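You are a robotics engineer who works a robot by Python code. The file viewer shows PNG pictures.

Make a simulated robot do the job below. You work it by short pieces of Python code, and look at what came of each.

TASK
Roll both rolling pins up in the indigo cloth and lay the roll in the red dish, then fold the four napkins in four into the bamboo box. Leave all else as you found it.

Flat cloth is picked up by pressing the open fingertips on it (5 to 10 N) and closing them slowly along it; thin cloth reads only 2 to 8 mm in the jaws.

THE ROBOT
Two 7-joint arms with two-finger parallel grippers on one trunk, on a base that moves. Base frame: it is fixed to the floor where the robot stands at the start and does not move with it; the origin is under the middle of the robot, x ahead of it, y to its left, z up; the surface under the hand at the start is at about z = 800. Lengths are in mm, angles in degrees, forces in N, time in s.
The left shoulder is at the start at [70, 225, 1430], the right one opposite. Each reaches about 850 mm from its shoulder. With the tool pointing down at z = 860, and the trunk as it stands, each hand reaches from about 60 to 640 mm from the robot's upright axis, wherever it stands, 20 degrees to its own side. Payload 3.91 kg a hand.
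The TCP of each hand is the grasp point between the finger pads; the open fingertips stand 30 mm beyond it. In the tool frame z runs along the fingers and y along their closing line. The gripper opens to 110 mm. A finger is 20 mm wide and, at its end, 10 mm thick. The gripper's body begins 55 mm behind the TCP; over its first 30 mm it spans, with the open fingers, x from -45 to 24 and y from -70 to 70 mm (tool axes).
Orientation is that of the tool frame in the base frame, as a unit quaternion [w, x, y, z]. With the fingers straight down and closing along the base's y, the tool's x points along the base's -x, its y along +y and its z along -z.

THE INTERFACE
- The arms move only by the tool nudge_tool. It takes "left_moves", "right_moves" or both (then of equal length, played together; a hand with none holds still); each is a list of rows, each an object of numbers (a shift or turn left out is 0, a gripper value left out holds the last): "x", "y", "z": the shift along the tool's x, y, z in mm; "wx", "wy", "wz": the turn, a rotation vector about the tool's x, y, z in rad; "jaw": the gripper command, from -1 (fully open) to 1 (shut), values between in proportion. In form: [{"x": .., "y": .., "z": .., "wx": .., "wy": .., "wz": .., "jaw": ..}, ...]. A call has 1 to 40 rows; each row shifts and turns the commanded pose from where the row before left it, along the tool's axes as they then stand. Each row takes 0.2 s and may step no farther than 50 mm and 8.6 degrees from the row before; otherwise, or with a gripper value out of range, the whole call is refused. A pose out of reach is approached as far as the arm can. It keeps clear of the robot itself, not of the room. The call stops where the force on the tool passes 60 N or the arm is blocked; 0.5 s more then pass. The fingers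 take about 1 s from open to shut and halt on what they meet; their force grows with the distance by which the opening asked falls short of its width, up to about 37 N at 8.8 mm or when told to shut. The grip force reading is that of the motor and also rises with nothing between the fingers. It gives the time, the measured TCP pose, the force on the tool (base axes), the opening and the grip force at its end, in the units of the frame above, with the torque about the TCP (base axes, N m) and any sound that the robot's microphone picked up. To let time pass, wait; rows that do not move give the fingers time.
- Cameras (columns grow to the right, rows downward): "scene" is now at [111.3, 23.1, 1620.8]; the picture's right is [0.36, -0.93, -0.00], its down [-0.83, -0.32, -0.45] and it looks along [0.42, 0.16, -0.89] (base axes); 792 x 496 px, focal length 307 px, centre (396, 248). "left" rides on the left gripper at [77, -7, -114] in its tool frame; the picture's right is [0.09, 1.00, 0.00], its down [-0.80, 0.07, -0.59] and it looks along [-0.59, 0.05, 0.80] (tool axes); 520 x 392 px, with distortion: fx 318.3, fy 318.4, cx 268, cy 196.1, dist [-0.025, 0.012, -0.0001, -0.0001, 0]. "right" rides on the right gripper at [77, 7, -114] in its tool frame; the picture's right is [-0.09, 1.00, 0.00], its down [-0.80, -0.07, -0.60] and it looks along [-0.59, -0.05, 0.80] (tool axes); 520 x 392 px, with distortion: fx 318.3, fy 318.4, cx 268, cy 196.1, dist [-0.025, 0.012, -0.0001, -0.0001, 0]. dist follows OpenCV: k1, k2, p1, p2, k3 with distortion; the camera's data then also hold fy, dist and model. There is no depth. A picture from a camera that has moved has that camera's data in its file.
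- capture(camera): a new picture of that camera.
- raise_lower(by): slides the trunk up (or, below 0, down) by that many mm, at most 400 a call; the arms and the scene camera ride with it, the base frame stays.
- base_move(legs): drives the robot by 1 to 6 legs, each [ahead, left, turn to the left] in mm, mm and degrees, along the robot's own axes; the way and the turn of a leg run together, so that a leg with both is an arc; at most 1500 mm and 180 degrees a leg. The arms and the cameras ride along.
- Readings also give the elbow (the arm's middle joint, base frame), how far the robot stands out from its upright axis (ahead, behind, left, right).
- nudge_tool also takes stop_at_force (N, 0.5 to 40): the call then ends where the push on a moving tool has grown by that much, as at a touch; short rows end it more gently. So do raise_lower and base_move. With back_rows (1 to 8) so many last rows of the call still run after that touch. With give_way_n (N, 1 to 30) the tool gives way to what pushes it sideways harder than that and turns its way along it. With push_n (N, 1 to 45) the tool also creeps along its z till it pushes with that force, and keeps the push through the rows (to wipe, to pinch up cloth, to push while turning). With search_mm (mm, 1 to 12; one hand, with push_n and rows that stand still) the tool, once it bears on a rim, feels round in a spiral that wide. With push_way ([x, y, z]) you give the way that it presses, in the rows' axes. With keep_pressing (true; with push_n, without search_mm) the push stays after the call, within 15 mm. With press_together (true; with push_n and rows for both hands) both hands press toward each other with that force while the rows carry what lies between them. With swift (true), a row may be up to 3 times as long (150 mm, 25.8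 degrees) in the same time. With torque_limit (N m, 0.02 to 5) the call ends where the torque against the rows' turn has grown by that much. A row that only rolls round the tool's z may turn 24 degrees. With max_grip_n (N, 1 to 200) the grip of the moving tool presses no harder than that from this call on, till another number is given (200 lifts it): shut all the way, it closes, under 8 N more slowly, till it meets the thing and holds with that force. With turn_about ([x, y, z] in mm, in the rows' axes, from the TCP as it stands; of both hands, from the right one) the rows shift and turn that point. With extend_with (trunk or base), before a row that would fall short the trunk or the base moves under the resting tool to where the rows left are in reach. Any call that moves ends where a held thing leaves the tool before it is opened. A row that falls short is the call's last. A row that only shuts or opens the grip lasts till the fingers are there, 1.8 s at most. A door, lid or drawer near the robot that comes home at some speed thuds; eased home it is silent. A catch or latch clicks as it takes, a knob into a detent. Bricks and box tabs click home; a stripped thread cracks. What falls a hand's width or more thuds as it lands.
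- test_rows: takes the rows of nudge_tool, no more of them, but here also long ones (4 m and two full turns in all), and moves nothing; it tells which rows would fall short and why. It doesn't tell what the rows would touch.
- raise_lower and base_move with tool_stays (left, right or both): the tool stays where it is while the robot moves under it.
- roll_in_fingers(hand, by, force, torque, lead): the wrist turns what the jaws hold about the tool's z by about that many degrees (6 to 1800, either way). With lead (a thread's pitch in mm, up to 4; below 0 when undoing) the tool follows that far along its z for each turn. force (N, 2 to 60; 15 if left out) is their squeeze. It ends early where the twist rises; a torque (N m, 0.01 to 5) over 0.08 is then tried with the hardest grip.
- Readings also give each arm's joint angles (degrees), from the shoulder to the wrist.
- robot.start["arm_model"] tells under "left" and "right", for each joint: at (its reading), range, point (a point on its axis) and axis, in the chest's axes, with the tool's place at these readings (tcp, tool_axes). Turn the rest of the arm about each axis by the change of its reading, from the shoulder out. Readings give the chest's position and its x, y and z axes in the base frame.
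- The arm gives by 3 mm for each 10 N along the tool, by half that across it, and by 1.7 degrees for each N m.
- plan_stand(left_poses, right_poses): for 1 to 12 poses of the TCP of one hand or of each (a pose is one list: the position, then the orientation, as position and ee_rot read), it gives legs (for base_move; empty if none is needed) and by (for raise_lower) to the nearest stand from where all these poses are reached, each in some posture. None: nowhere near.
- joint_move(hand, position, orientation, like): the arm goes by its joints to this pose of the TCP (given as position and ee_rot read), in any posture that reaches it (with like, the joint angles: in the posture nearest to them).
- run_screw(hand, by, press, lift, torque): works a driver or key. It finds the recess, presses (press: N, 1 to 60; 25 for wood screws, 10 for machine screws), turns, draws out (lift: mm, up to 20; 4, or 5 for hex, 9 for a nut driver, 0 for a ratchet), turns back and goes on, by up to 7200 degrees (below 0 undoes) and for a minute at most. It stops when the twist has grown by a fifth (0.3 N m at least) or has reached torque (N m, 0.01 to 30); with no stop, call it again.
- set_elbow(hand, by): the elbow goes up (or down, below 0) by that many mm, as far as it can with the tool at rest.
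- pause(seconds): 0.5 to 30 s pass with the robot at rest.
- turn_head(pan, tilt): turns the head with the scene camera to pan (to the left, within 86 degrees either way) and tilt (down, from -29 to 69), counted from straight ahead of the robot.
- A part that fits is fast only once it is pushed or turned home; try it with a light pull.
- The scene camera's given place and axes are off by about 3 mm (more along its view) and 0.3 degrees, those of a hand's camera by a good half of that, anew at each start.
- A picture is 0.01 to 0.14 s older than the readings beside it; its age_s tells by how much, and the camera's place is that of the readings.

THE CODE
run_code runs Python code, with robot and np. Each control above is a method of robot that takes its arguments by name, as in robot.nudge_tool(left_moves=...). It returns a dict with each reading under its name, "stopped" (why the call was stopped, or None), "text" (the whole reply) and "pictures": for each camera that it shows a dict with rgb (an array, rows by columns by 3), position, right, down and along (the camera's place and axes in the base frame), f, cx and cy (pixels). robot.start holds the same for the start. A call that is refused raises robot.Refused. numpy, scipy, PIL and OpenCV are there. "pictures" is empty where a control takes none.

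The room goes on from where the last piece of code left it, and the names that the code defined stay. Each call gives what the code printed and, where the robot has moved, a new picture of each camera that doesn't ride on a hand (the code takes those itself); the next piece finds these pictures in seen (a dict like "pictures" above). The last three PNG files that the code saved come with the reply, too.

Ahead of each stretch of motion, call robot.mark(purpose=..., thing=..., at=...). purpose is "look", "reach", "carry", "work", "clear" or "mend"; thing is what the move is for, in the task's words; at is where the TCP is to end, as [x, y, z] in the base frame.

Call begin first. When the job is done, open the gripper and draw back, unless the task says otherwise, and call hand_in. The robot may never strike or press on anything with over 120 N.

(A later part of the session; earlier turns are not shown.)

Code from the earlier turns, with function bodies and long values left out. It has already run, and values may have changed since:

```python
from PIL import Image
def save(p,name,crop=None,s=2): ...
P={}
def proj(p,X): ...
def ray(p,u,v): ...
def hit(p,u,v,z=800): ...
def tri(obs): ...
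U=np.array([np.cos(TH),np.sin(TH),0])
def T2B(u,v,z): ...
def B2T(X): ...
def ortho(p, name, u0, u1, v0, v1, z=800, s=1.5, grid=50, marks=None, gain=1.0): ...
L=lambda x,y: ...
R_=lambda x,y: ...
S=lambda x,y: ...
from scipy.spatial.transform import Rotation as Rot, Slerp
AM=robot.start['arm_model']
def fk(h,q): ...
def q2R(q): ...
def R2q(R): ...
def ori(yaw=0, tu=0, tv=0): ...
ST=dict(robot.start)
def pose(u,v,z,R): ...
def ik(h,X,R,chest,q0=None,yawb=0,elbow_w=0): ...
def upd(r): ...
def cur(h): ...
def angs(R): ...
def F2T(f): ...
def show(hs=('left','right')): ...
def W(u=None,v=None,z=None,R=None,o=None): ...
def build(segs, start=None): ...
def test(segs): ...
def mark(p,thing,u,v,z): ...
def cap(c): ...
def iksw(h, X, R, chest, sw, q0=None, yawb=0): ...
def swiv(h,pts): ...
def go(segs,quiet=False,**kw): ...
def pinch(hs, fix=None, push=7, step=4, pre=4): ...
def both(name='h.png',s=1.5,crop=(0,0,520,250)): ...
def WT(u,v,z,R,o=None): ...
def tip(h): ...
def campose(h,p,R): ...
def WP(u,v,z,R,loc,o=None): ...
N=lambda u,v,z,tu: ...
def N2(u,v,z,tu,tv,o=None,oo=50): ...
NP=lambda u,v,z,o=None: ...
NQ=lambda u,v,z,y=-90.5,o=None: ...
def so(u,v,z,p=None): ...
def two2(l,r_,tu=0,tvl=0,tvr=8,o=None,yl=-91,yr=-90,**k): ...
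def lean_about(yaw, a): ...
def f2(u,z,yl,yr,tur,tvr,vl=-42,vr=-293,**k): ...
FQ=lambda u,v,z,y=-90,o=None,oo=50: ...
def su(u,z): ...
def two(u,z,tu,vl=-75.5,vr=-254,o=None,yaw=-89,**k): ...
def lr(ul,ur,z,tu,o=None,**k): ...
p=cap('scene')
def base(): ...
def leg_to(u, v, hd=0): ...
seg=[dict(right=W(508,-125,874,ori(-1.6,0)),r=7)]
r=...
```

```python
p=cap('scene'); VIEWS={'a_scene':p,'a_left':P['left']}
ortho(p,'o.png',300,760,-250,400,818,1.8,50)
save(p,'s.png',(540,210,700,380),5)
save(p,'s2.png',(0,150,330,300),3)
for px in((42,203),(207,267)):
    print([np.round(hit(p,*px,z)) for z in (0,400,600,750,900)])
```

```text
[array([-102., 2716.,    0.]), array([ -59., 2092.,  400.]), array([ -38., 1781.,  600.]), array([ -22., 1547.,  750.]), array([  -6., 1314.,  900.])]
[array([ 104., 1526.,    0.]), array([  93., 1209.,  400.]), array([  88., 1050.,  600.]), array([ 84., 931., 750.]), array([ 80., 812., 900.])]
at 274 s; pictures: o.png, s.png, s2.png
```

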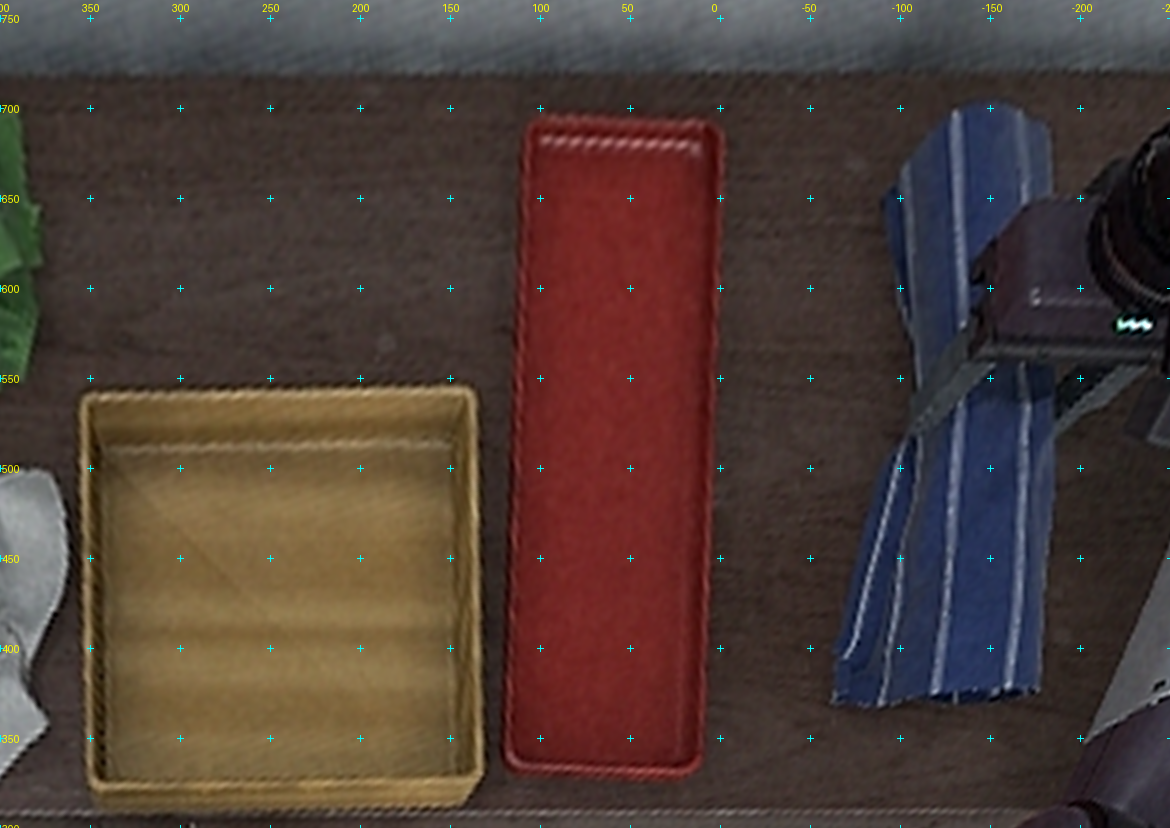

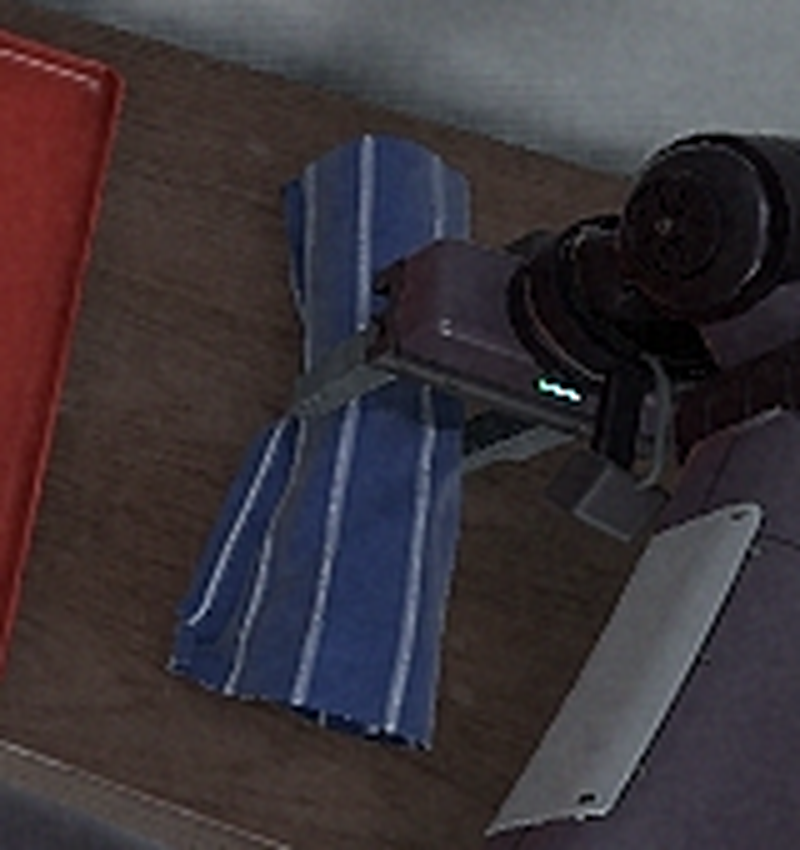

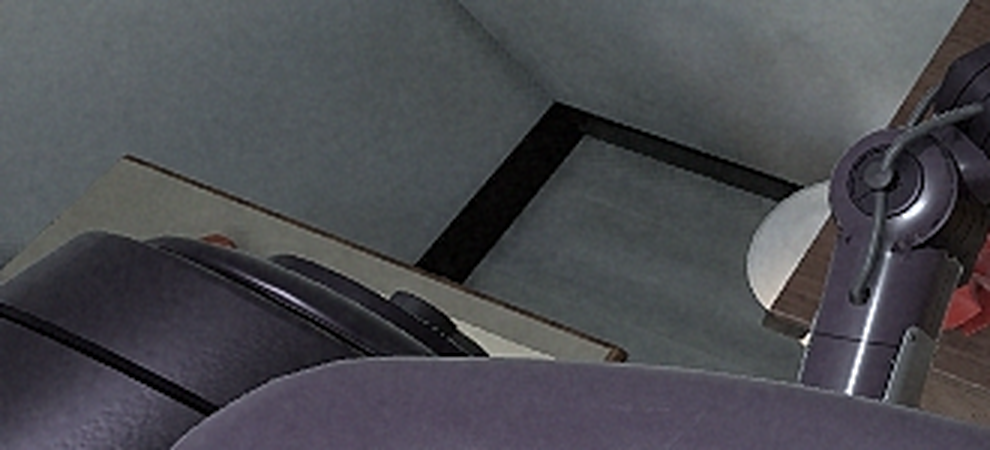

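```python
R=ori(-1.6,0)
seg=[dict(right=W(509,-70,860,R),s=22),dict(right=W(510,0,858,R),s=20),dict(right=W(510,42,856,R),s=14),dict(right=W(510,53,848,R),s=7),dict(right=W(510,63,840,R),s=5)]
r=robot.test_rows(**build(seg)[0]); print(r['text'][:300])
if 'short' not in r['text']:
    go(seg)
    cap('right'); save(P['right'],'h0.png',(0,0,520,260),2)
    p=cap('scene'); save(p,'s.png',(470,190,640,370),5)
```

```text
every row is in reach
R [510.   63.  841.9] ang [-1.5 -0.2  0.1] open 57.4 grip 8.4 F [ 1.  -2.1  0.9] elb [ 159.4   20.2 1080. ] q [ 14   2  -2  72 -30 -85  32]
t 277.6 stopped None chest [   0.3  256.1 1365.2]
at 278 s; pictures: scene, h0.png, s.png
```

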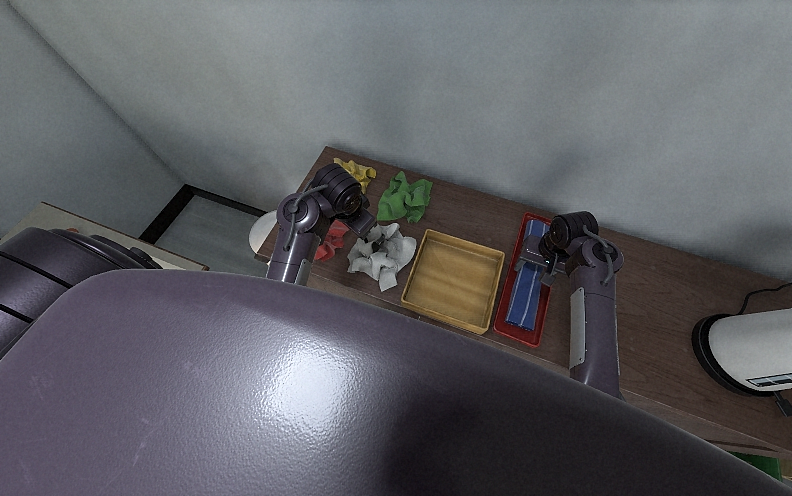

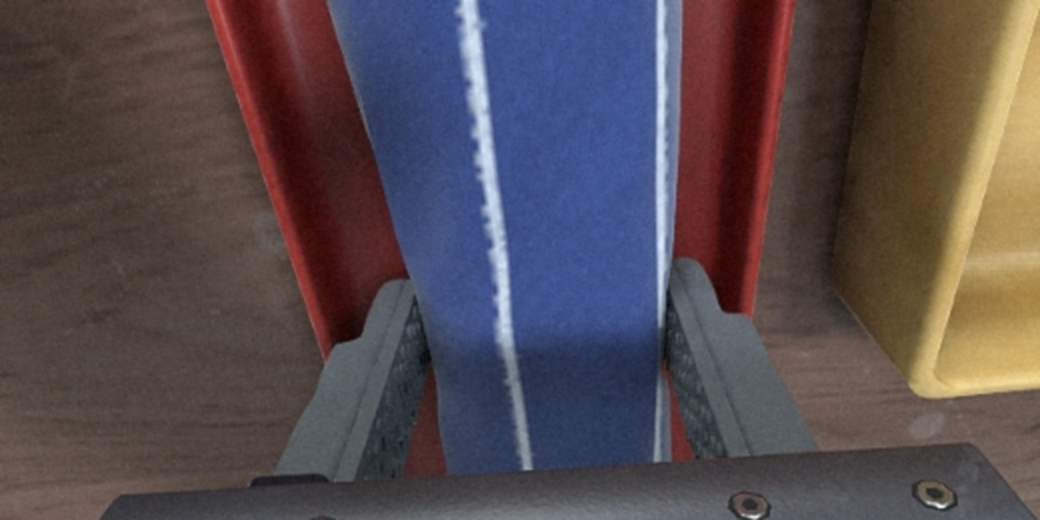

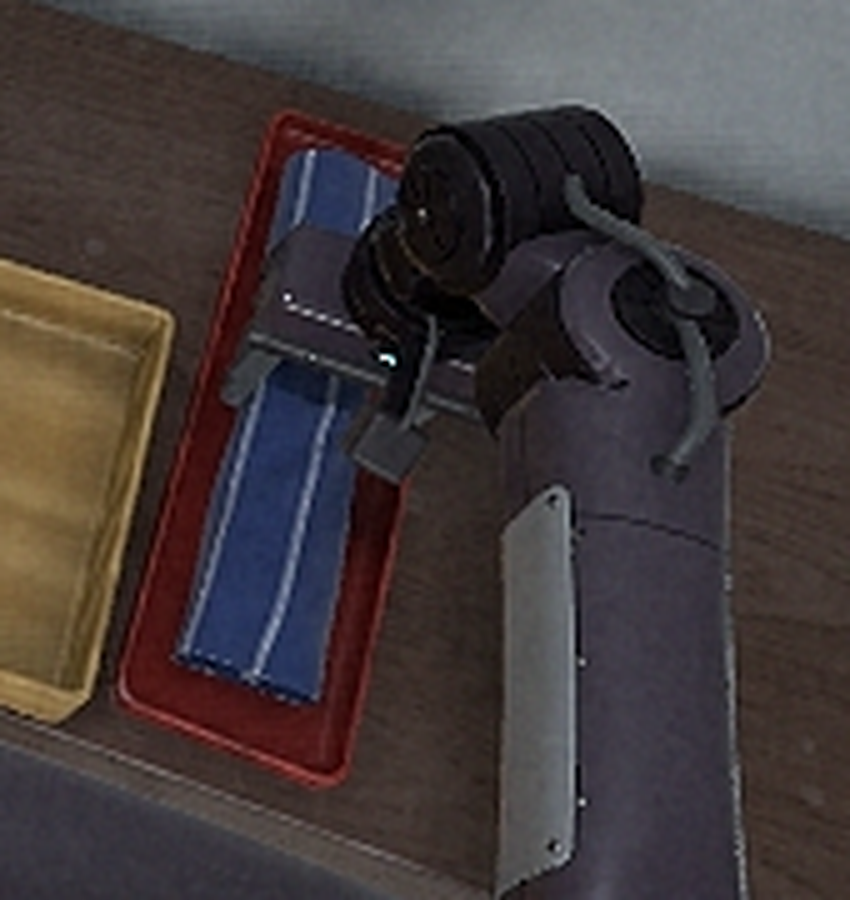

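```python
mark('clear','the roll',500,70,915)
R=ori(-1.6,0)
go([dict(right=W(510,62.5,841.5,R,66),n=3),dict(right=W(510,62.5,850,R,66),n=1),dict(right=W(508,63,880,R,66),n=2),dict(right=W(480,90,925,ori(-1.6,-12),50),n=2)],max_grip_n=200)
p=cap('scene'); save(p,'s.png',(470,190,640,370),5)
cap('right'); save(P['right'],'h0.png',None,2)
cap('left'); save(P['left'],'l.png',(0,0,520,250),3)
```

```text
R [479.9  90.2 923.7] ang [ -1.7 -11.9  -0.1] open 50.5 grip 0.1 F [-0.9  0.  -1.9] elb [  94.5   25.9 1066. ] q [  2   1  -4  99 -31 -89  37]
t 280.7 stopped None chest [   0.1  256.2 1365.1]
at 281 s; pictures: scene, s.png, h0.png, l.png
```

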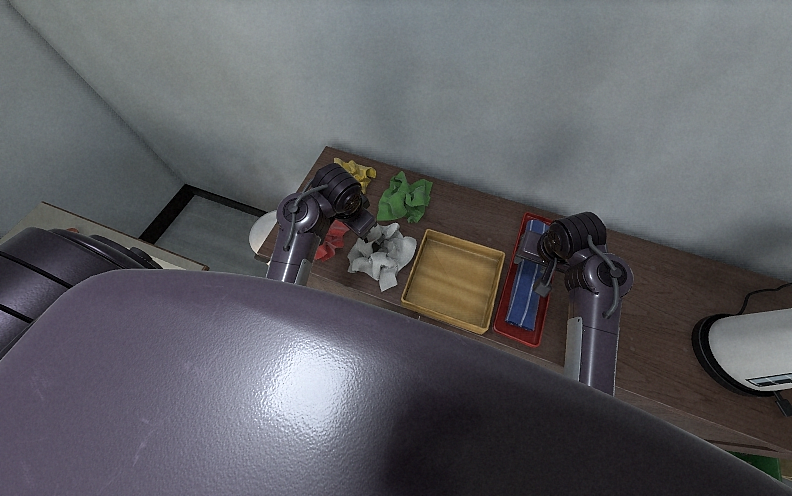

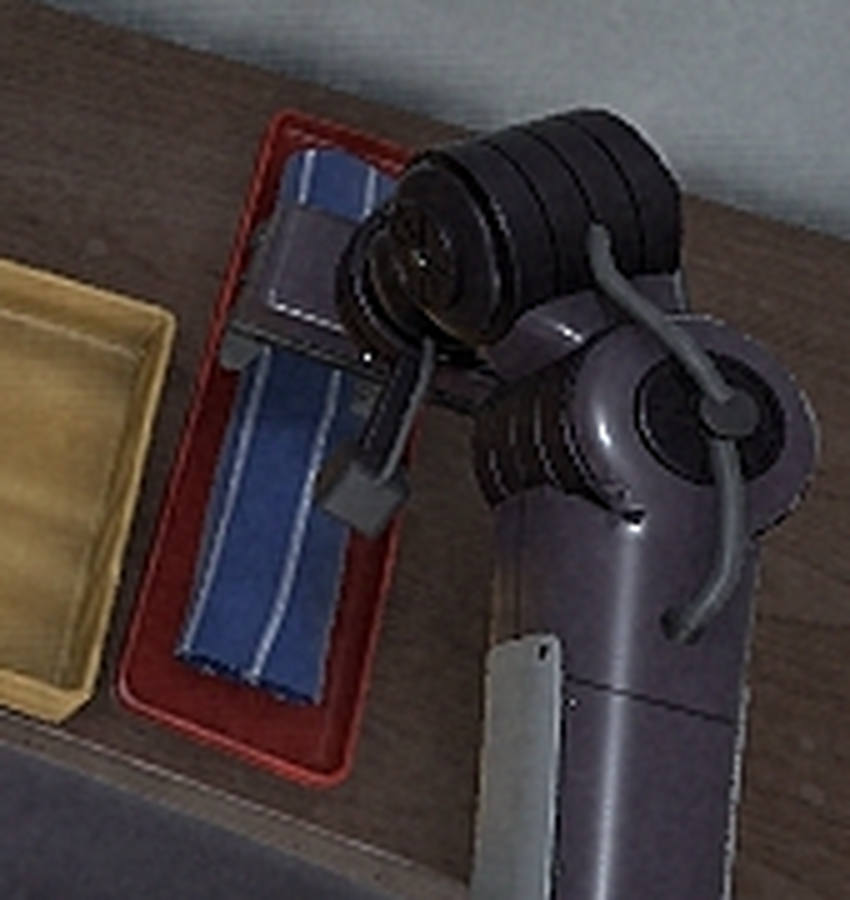

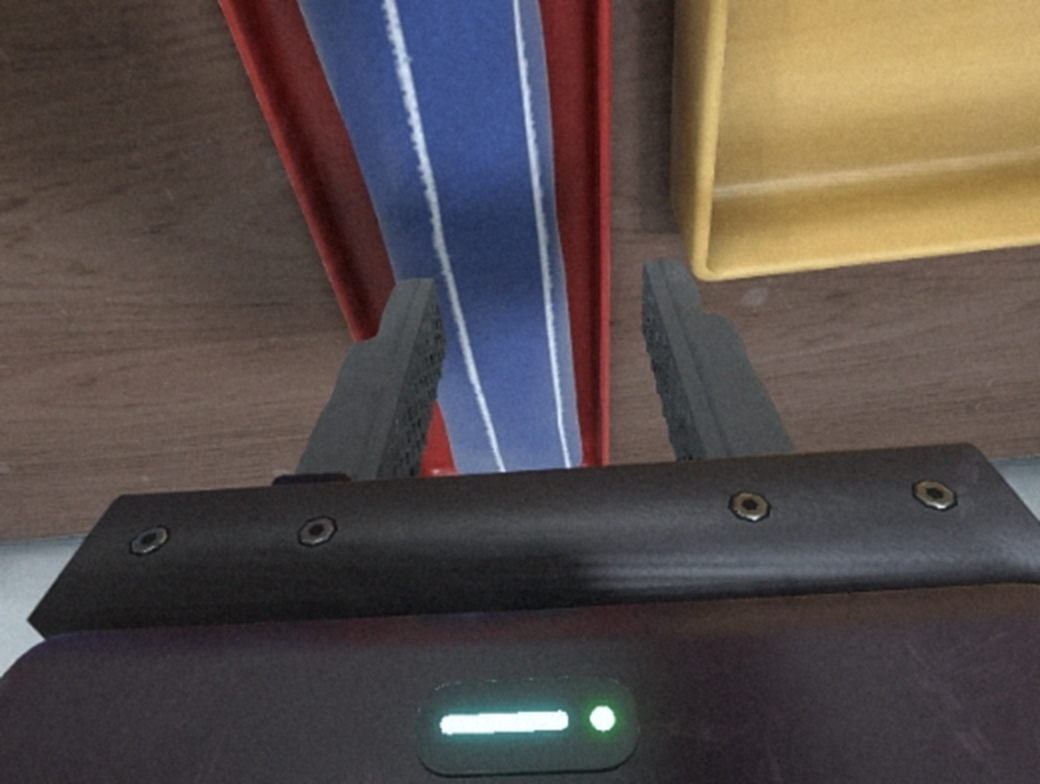

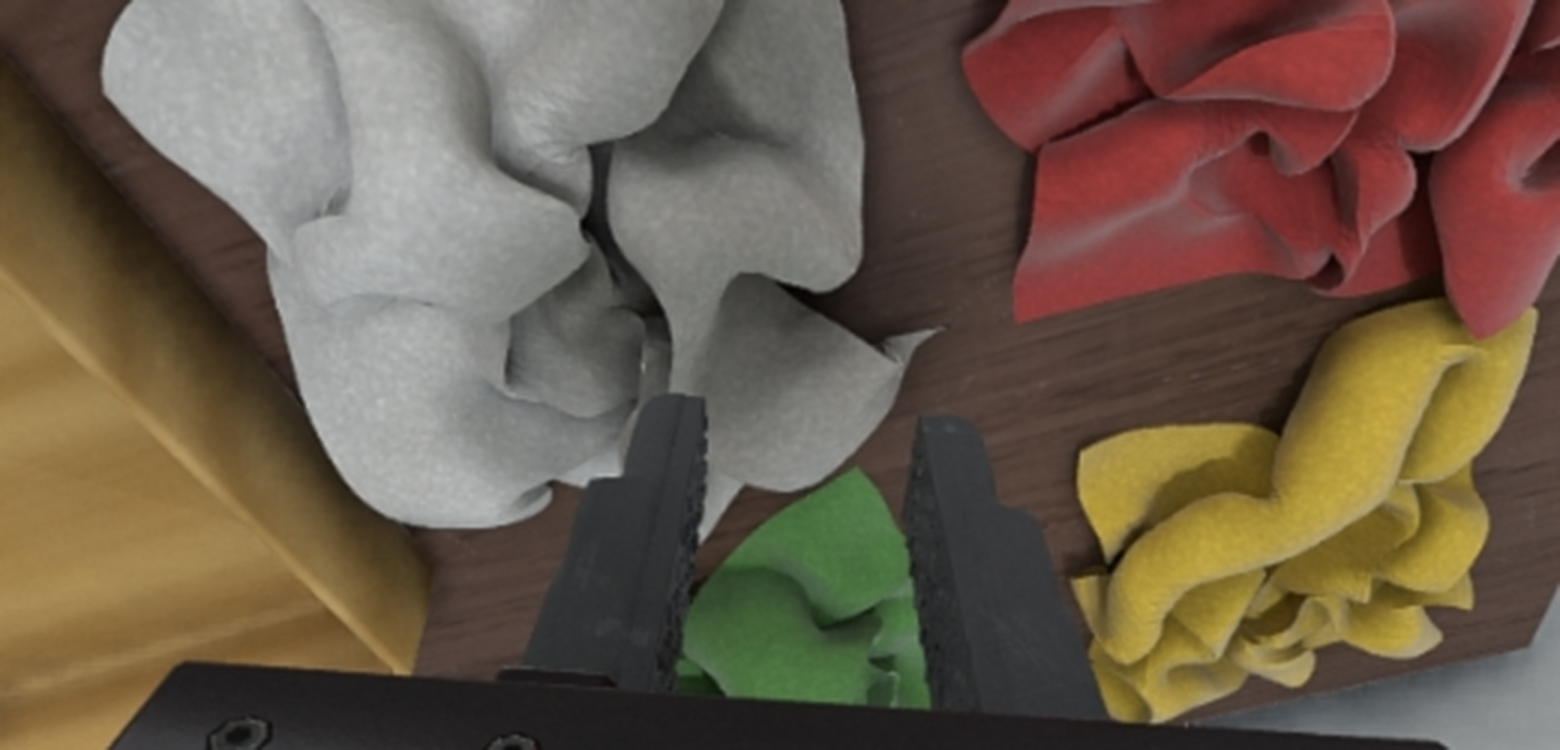

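```python
p=cap('scene'); VIEWS['b_scene']=p; VIEWS['b_left']=P['left']
ortho(p,'o.png',310,750,330,780,815,2.4,50,gain=1.4)
ortho(P['left'],'o2.png',310,750,330,780,815,2.4,50,gain=1.2)
```

```text
at 281 s; pictures: o.png, o2.png
```

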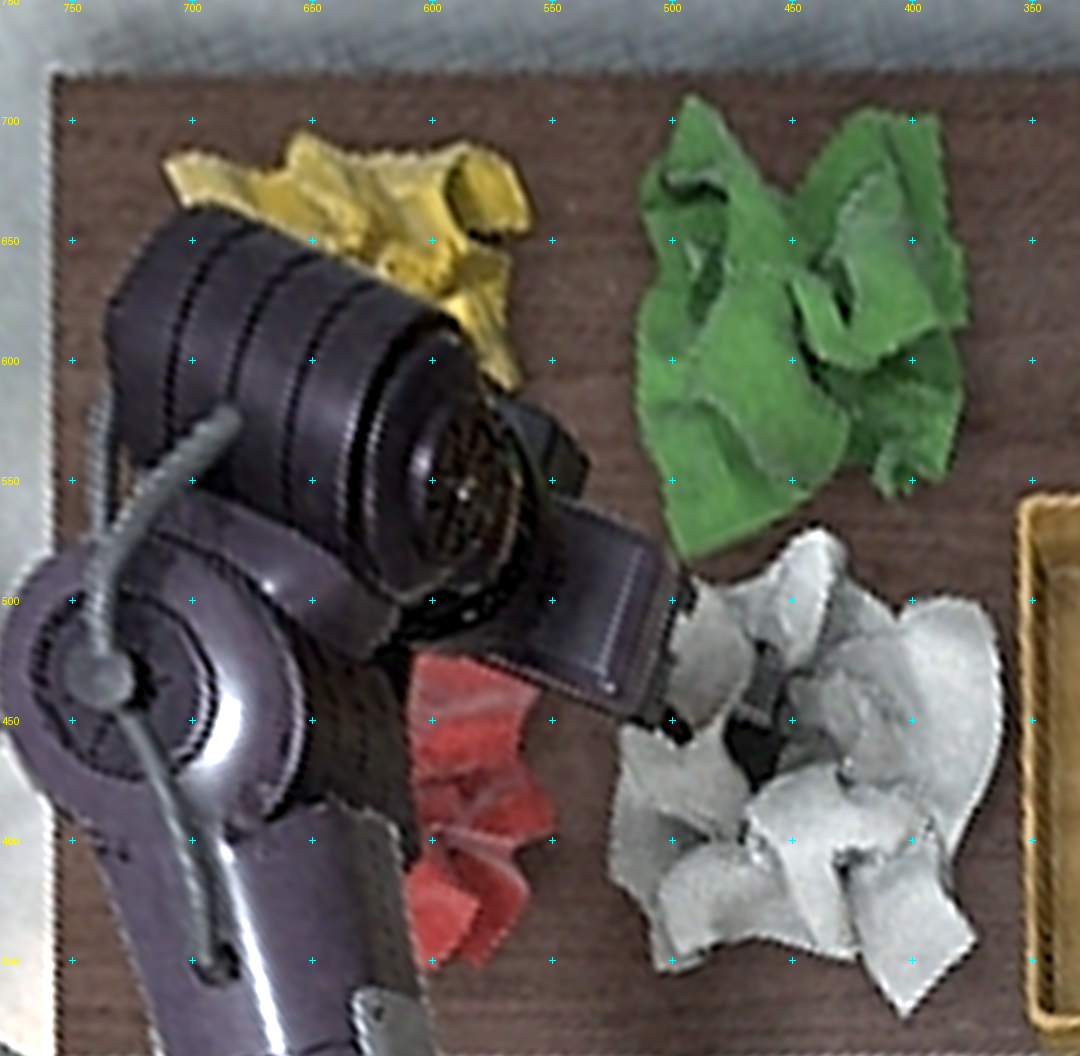

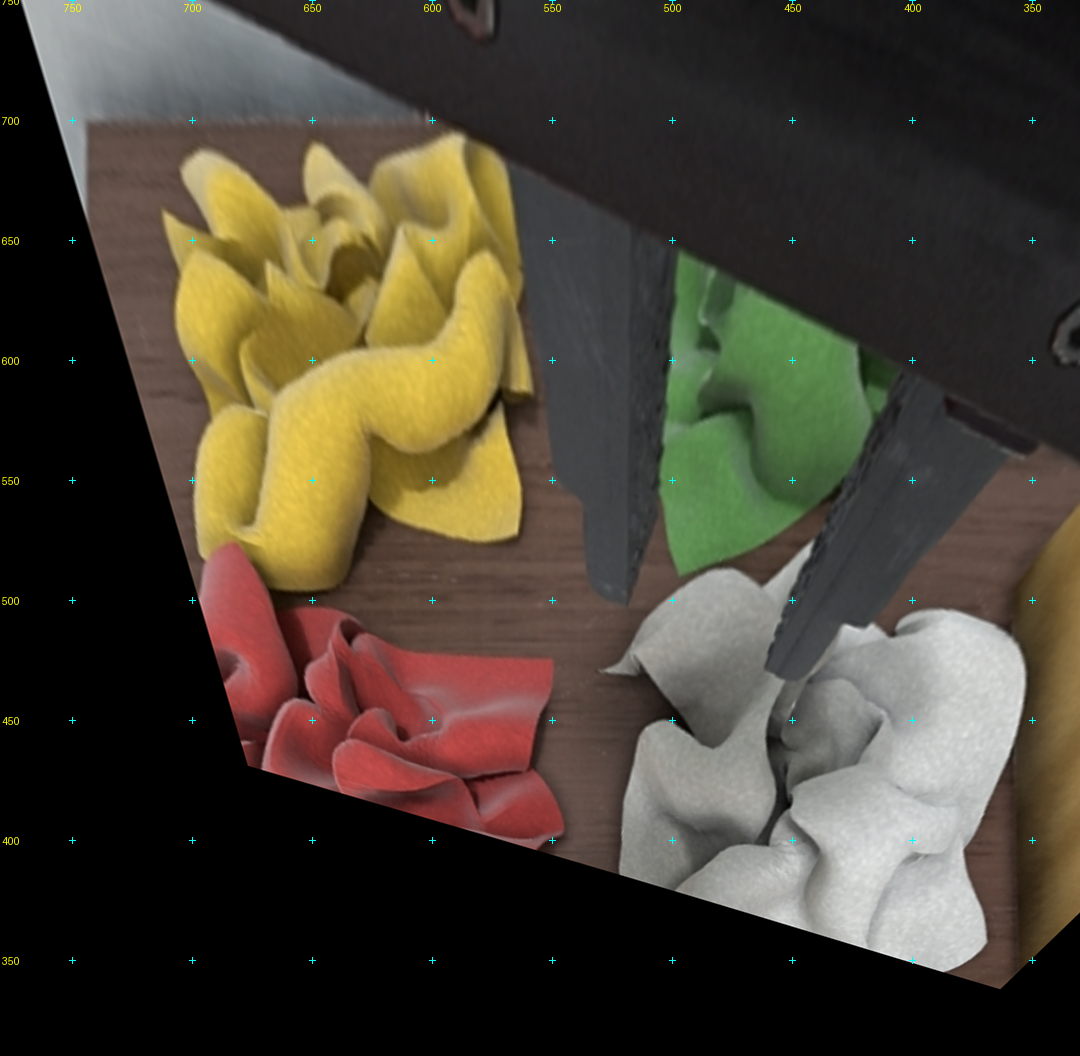

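```python
mark('reach','white napkin',345,450,870)
r=upd(robot.base_move(legs=[leg_to(-4,455,0)])); print(r['stopped']); show(); print(base(),ST['stands out'])
p=cap('scene'); VIEWS['c_scene']=p; VIEWS['c_left']=cap('left'); VIEWS['c_right']=cap('right')
ortho(p,'o.png',300,750,330,780,815,2.4,50,gain=1.4)
save(P['left'],'l.png',(0,0,520,250),3)
save(P['right'],'r.png',(0,0,520,250),3)
```

```text
None
L [415.6 694.9 941.1] ang [-20.7 -11.8  -2. ] open 34.0 grip 0.1 F [0.8 0.1 1. ] elb [  29.4  667.2 1067. ] q [-11  -3  10 115 -34 -92   3]
R [481.  289.5 923.9] ang [ -1.7 -11.9  -0. ] open 50.5 grip 0.1 F [-0.   0.5 -0.1] elb [  95.8  223.4 1066. ] q [  2   1  -4  99 -31 -89  37]
t 282.9 stopped None chest [   1.2  455.9 1365.1]
(np.float64(-2.1707552312616243), np.float64(454.0514704543153), np.float64(-0.20000000000000284)) [520.0, 260.0, 310.0, 280.0]
at 283 s; pictures: scene, o.png, l.png, r.png
```

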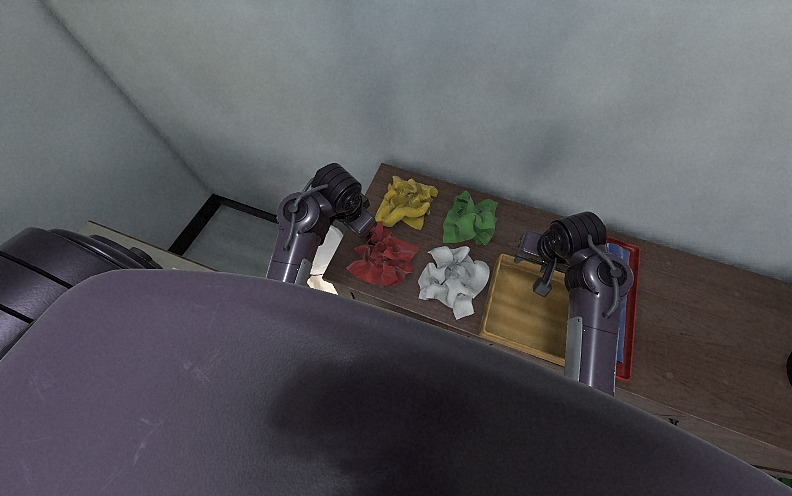

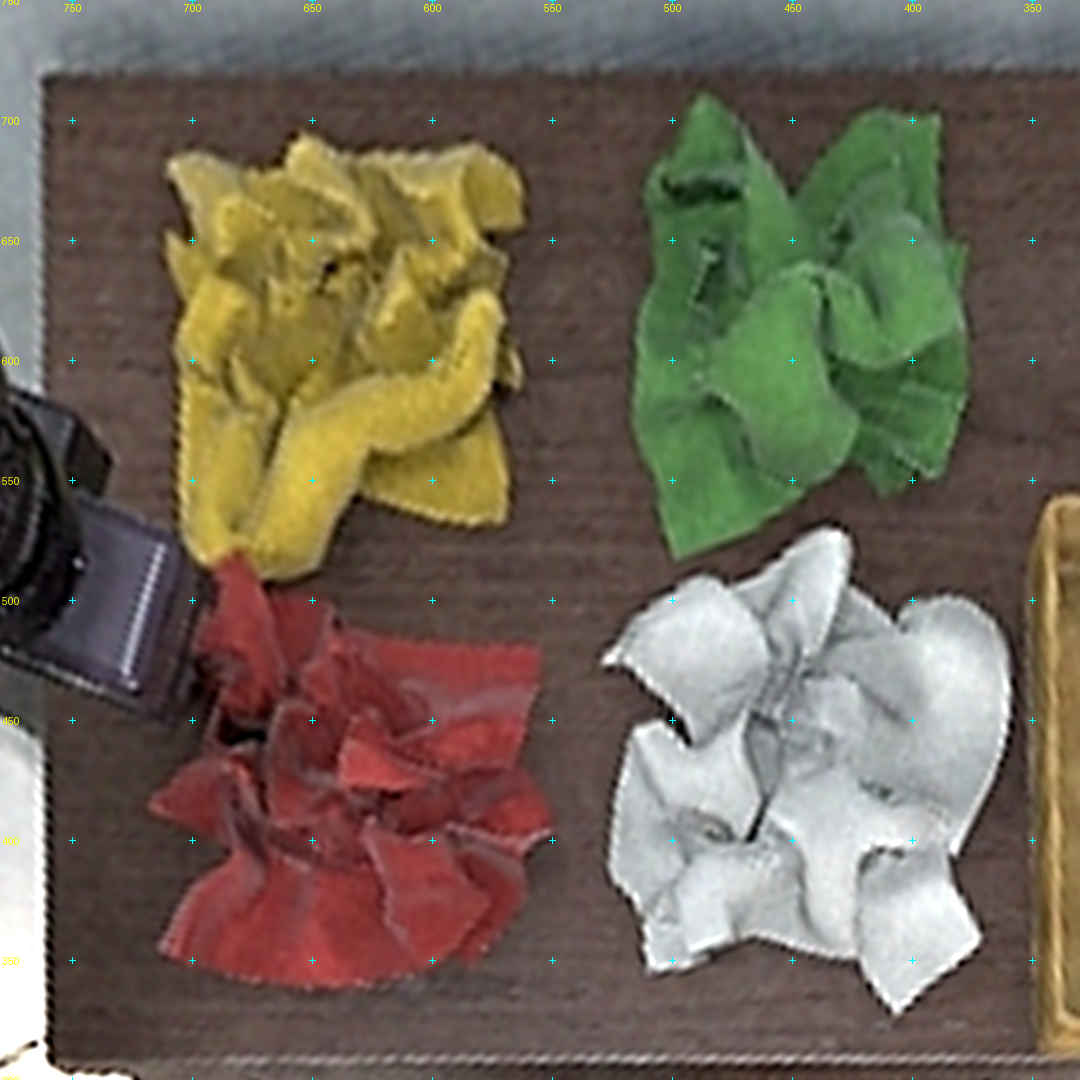

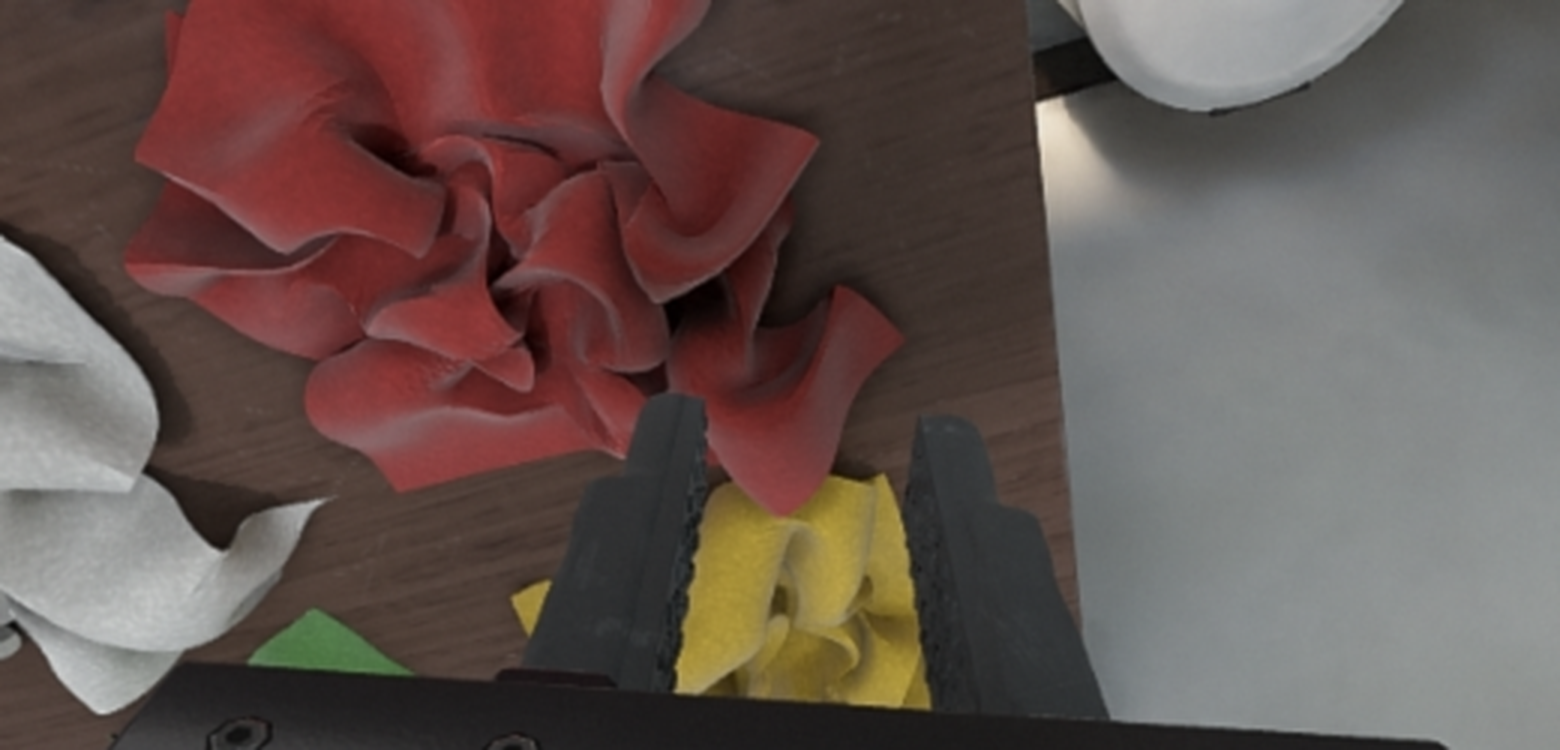

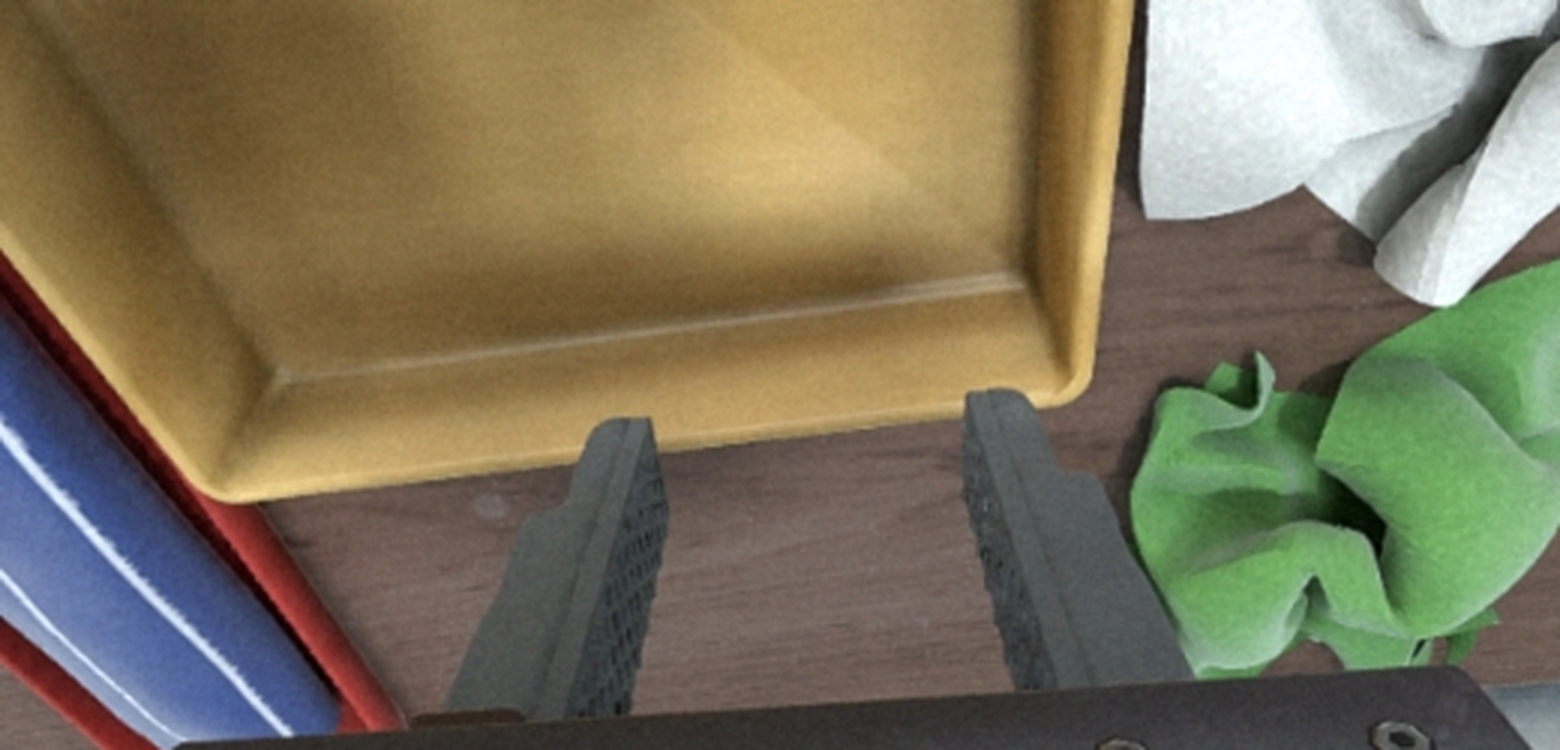

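```python
b,c=VIEWS['b_scene'],VIEWS['c_scene']
print('side table far corner',tri([(b,42,203),(c,90,220)]))
ims=[]
for z in (200,450,700):
    row=[ortho(q,None,50,650,600,1200,z,0.7,100,gain=1.2) for q in (b,c,VIEWS['c_left'])]
    ims.append(row)
w,h=ims[0][0].size; im=Image.new('RGB',(3*w,3*h))
for i,row in enumerate(ims):
    for j,a in enumerate(row): im.paste(a,(j*w,i*h))
im.save('o.png')
save(c,'s.png',(60,180,380,320),4)
```

```text
side table far corner (array([ -21.2, 1576. ,  732.2]), [array([ 0.6, -0.9]), array([-0.6,  1. ])])
at 283 s; pictures: o.png, s.png
```

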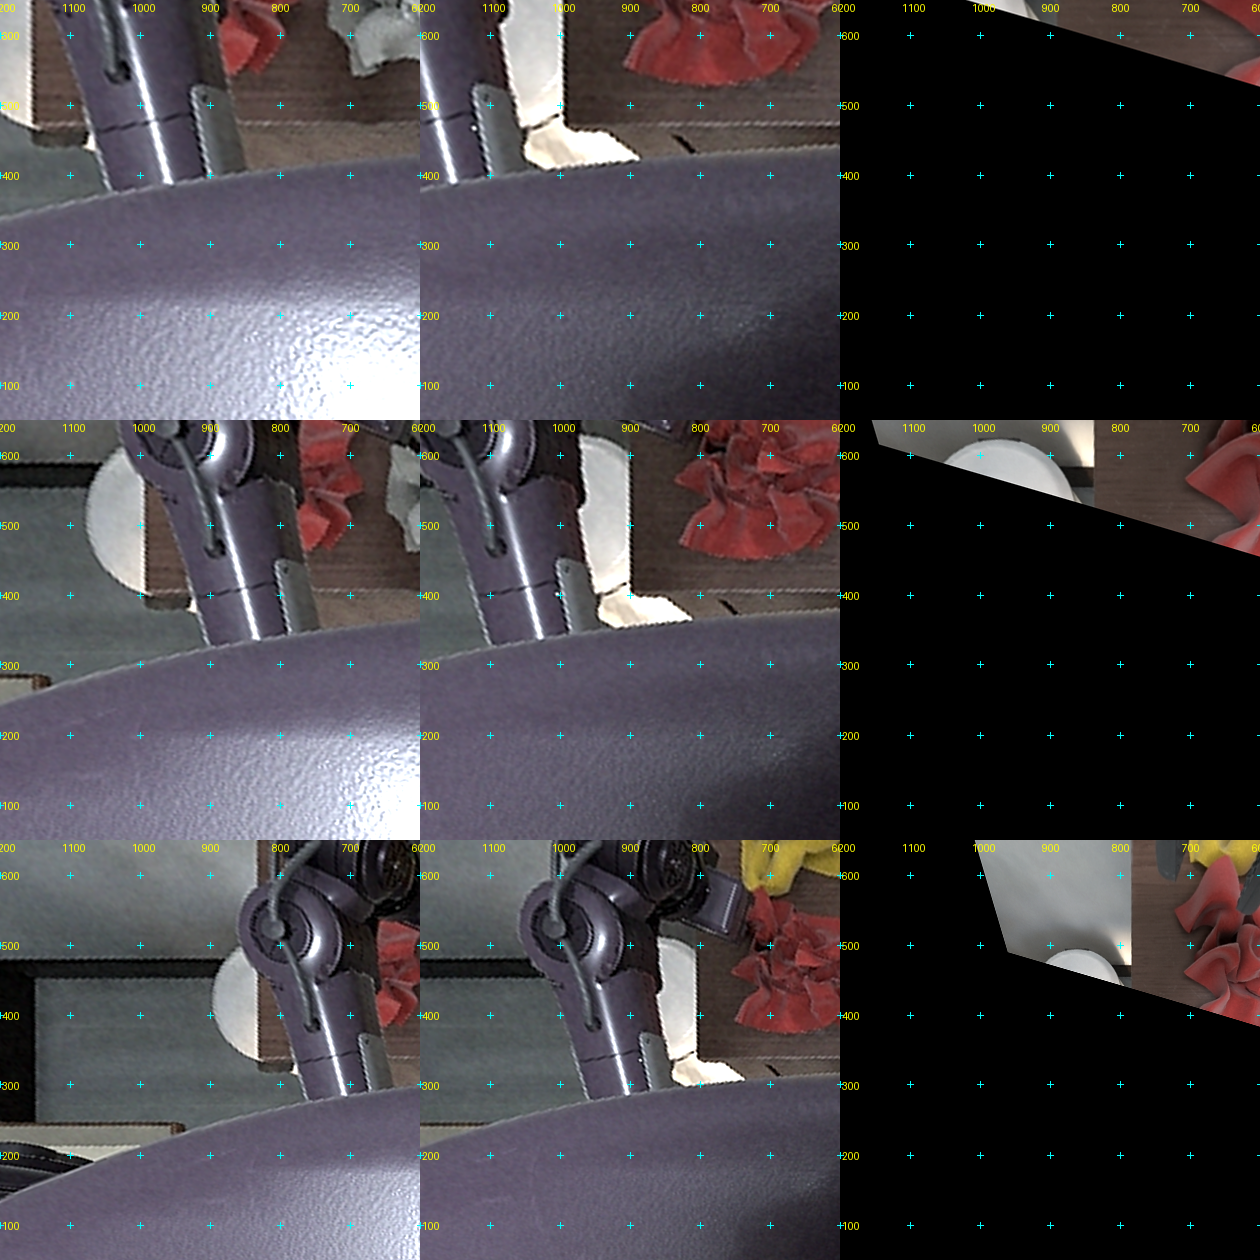

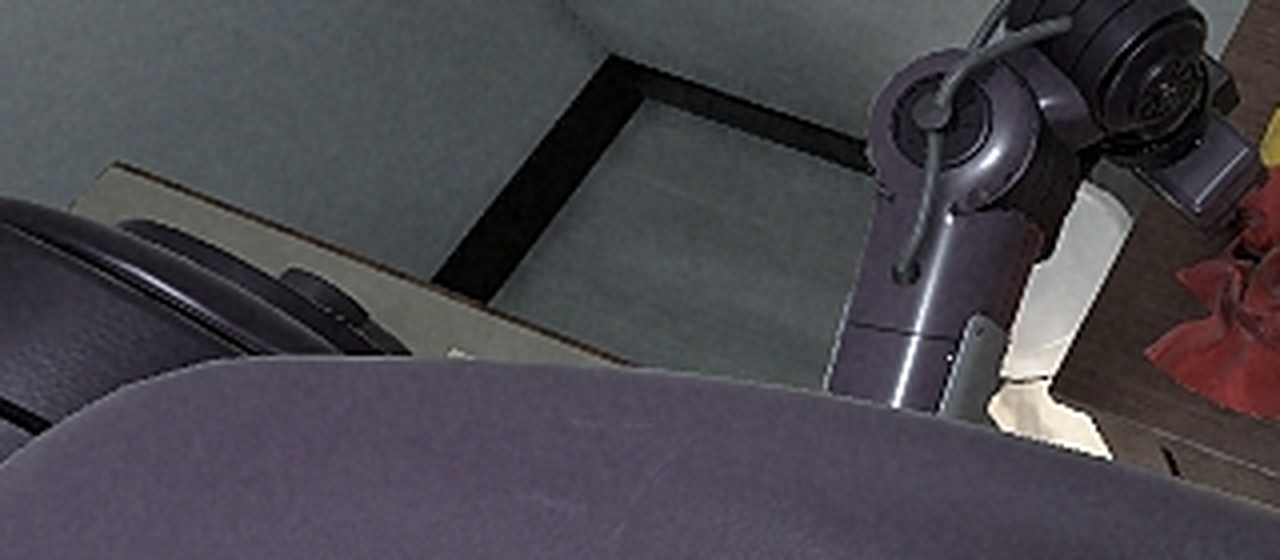

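```python
print(AM['left']['range'],AM['right']['range'])
print(ST["left joints allow a turn about the tool's z of"],ST["right joints allow a turn about the tool's z of"])
def chk(h,u,v,z,R,bv,bu=0,ch=1365,sw=10,hd=0,tipc=True):
    w=WT(u,v,z,R) if tipc else W(u,v,z,R)
    q,e,el=iksw(h,T2B(w['u'],w['v'],w['z']),R,T2B(bu,bv,ch),sw,yawb=9.4+hd)
    print(h[0],(u,v,z),np.round(angs(R)),'sw',sw,'q',q,'err',e,'elb',np.round(el))
for sw in(0,25):
    chk('right',340,405,801,ori(-90),455,sw=sw)
    chk('left',355,500,801,ori(45),455,sw=sw)
    chk('left',355,500,801,ori(-135),455,sw=sw)
    chk('left',480,525,801,ori(179),490,sw=sw)
    chk('left',480,525,801,ori(0),490,sw=sw)
    chk('right',350,525,801,ori(0,-20),490,sw=sw)
    chk('right',480,525,801,ori(179),560,sw=sw)
    chk('left',350,525,801,ori(0,-20),490,sw=sw)
    chk('left',480,595,1150,ori(0,-60)*Rot.from_rotvec([0,0,np.radians(-45)]),455,sw=sw)
    chk('right',480,315,1150,ori(0,-60)*Rot.from_rotvec([0,0,np.radians(45)]),455,sw=sw)
```

```text
[[-66.0, 170.0], [-23.0, 147.0], [-147.0, 147.0], [2.0, 144.0], [-84.0, 84.0], [-115.0, 115.0], [-172.0, 172.0]] [[-66.0, 170.0], [-23.0, 147.0], [-147.0, 147.0], [2.0, 144.0], [-84.0, 84.0], [-115.0, 115.0], [-172.0, 172.0]]
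[110.0, -240.0] [230.0, -260.0]
r (340, 405, 801) [-90.  -0.  -0.] sw 0 q [ -9   6 -32  96   0 -86 123] err 0.0 elb [  39.  211. 1066.]
l (355, 500, 801) [45. -0. -0.] sw 0 q [ -6   4 -32  94   0 -86  77] err 0.0 elb [  52.  689. 1065.]
l (355, 500, 801) [-135.   -0.   -0.] sw 0 q [  -6    4  -32   94    0  -86 -103] err 0.0 elb [  52.  689. 1065.]
l (480, 525, 801) [179.  -0.  -0.] sw 0 q [ 14  -6 -24  68   0 -84 204] err 0.0 elb [ 157.  673. 1081.]
l (480, 525, 801) [-0. -0. -0.] sw 0 q [ 14  -6 -24  68   0 -84  25] err 0.0 elb [ 157.  673. 1081.]
r (350, 525, 801) [ -0. -20.   0.] sw 0 q [ -2   4 -61  88  48 -66  14] err 0.0 elb [  66.  263. 1065.]
r (480, 525, 801) [179.  -0.  -0.] sw 0 q [  14   -6  -24   68    0  -84 -154] err 0.0 elb [ 157.  376. 1081.]
l (350, 525, 801) [ -0. -20.   0.] sw 0 q [-11  10 -50  98  41 -64  10] err 0.0 elb [  24.  754. 1071.]
l (480, 595, 1150) [ 45. -60.   0.] sw 0 q [ -5   3 -38 139  74 -56  -5] err 0.0 elb [  59.  683. 1065.]
r (480, 315, 1150) [-45. -60.  -0.] sw 0 q [  10   -5   -4  134 -130  -99  175] err 0.0 elb [ 141.  258. 1075.]
r (340, 405, 801) [-90.  -0.  -0.] sw 25 q [ 11  12 -38  86 -79 -73 205] err 0.0 elb [ 138.  178. 1078.]
l (355, 500, 801) [45. -0. -0.] sw 25 q [  23    1  -69   63  130 -119  -22] err 0.0 elb [ 190.  665. 1091.]
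l (355, 500, 801) [-135.   -0.   -0.] sw 25 q [ 12  11 -37  83 -77 -74 -22] err 0.0 elb [ 147.  723. 1079.]
l (480, 525, 801) [179.  -0.  -0.] sw 25 q [  46  -12 -105   15  134 -172  119] err 30.9 elb [ 273.  636. 1160.]
l (480, 525, 801) [-0. -0. -0.] sw 25 q [ 26   1 -30  58 -57 -74  83] err 0.0 elb [ 217.  710. 1105.]
r (350, 525, 801) [ -0. -20.   0.] sw 25 q [ 12  16 -73  92  10 -74  64] err 0.0 elb [ 136.  201. 1079.]
r (480, 525, 801) [179.  -0.  -0.] sw 25 q [ 27   1 -30  58 -57 -74 -96] err 0.0 elb [ 217.  340. 1105.]
l (350, 525, 801) [ -0. -20.   0.] sw 25 q [  4  25 -63 100  11 -71  55] err 0.0 elb [  95.  826. 1087.]
l (480, 595, 1150) [ 45. -60.   0.] sw 25 q [ 11  22 -52 138  91 -63   4] err 0.0 elb [ 133.  775. 1088.]
r (480, 315, 1150) [-45. -60.  -0.] sw 25 q [ 11  21 -52 138  92 -63   4] err 0.0 elb [ 135.  135. 1088.]
at 283 s; pictures: none, as the robot has not moved
```

```python
mark('reach','white napkin, near corners',345,405,890)
seg=[dict(right=W(345,398,900,ori(-88,-3),36),left=W(385,615,915,ori(-20,-12),36),s=35,ramp=True)]
r=robot.test_rows(**build(seg)[0]); print(r['text'][:400])
if 'short' not in r['text']:
    go(seg)
    VIEWS['d_left']=cap('left'); VIEWS['d_right']=cap('right')
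    save(P['left'],'l.png',(0,0,520,250),3)
    save(P['right'],'r.png',(0,0,520,250),3)
```

```text
every row is in reach
L [385.5 615.1 914.6] ang [-19.8 -11.8  -0.1] open 34.0 grip 0.0 F [0.3 0.8 0.7] elb [   6.3  711.5 1073. ] q [-16   7  -8 115 -28 -86  19]
R [345.1 397.2 899.7] ang [-87.9  -3.2  -0. ] open 35.6 grip 0.2 F [ 1.1 -1.3  0.4] elb [  42.2  187.6 1069. ] q [ -8  10 -38 109  17 -94 110]
t 286.8 stopped None chest [   0.4  454.8 1365.1]
at 287 s; pictures: scene, l.png, r.png
```

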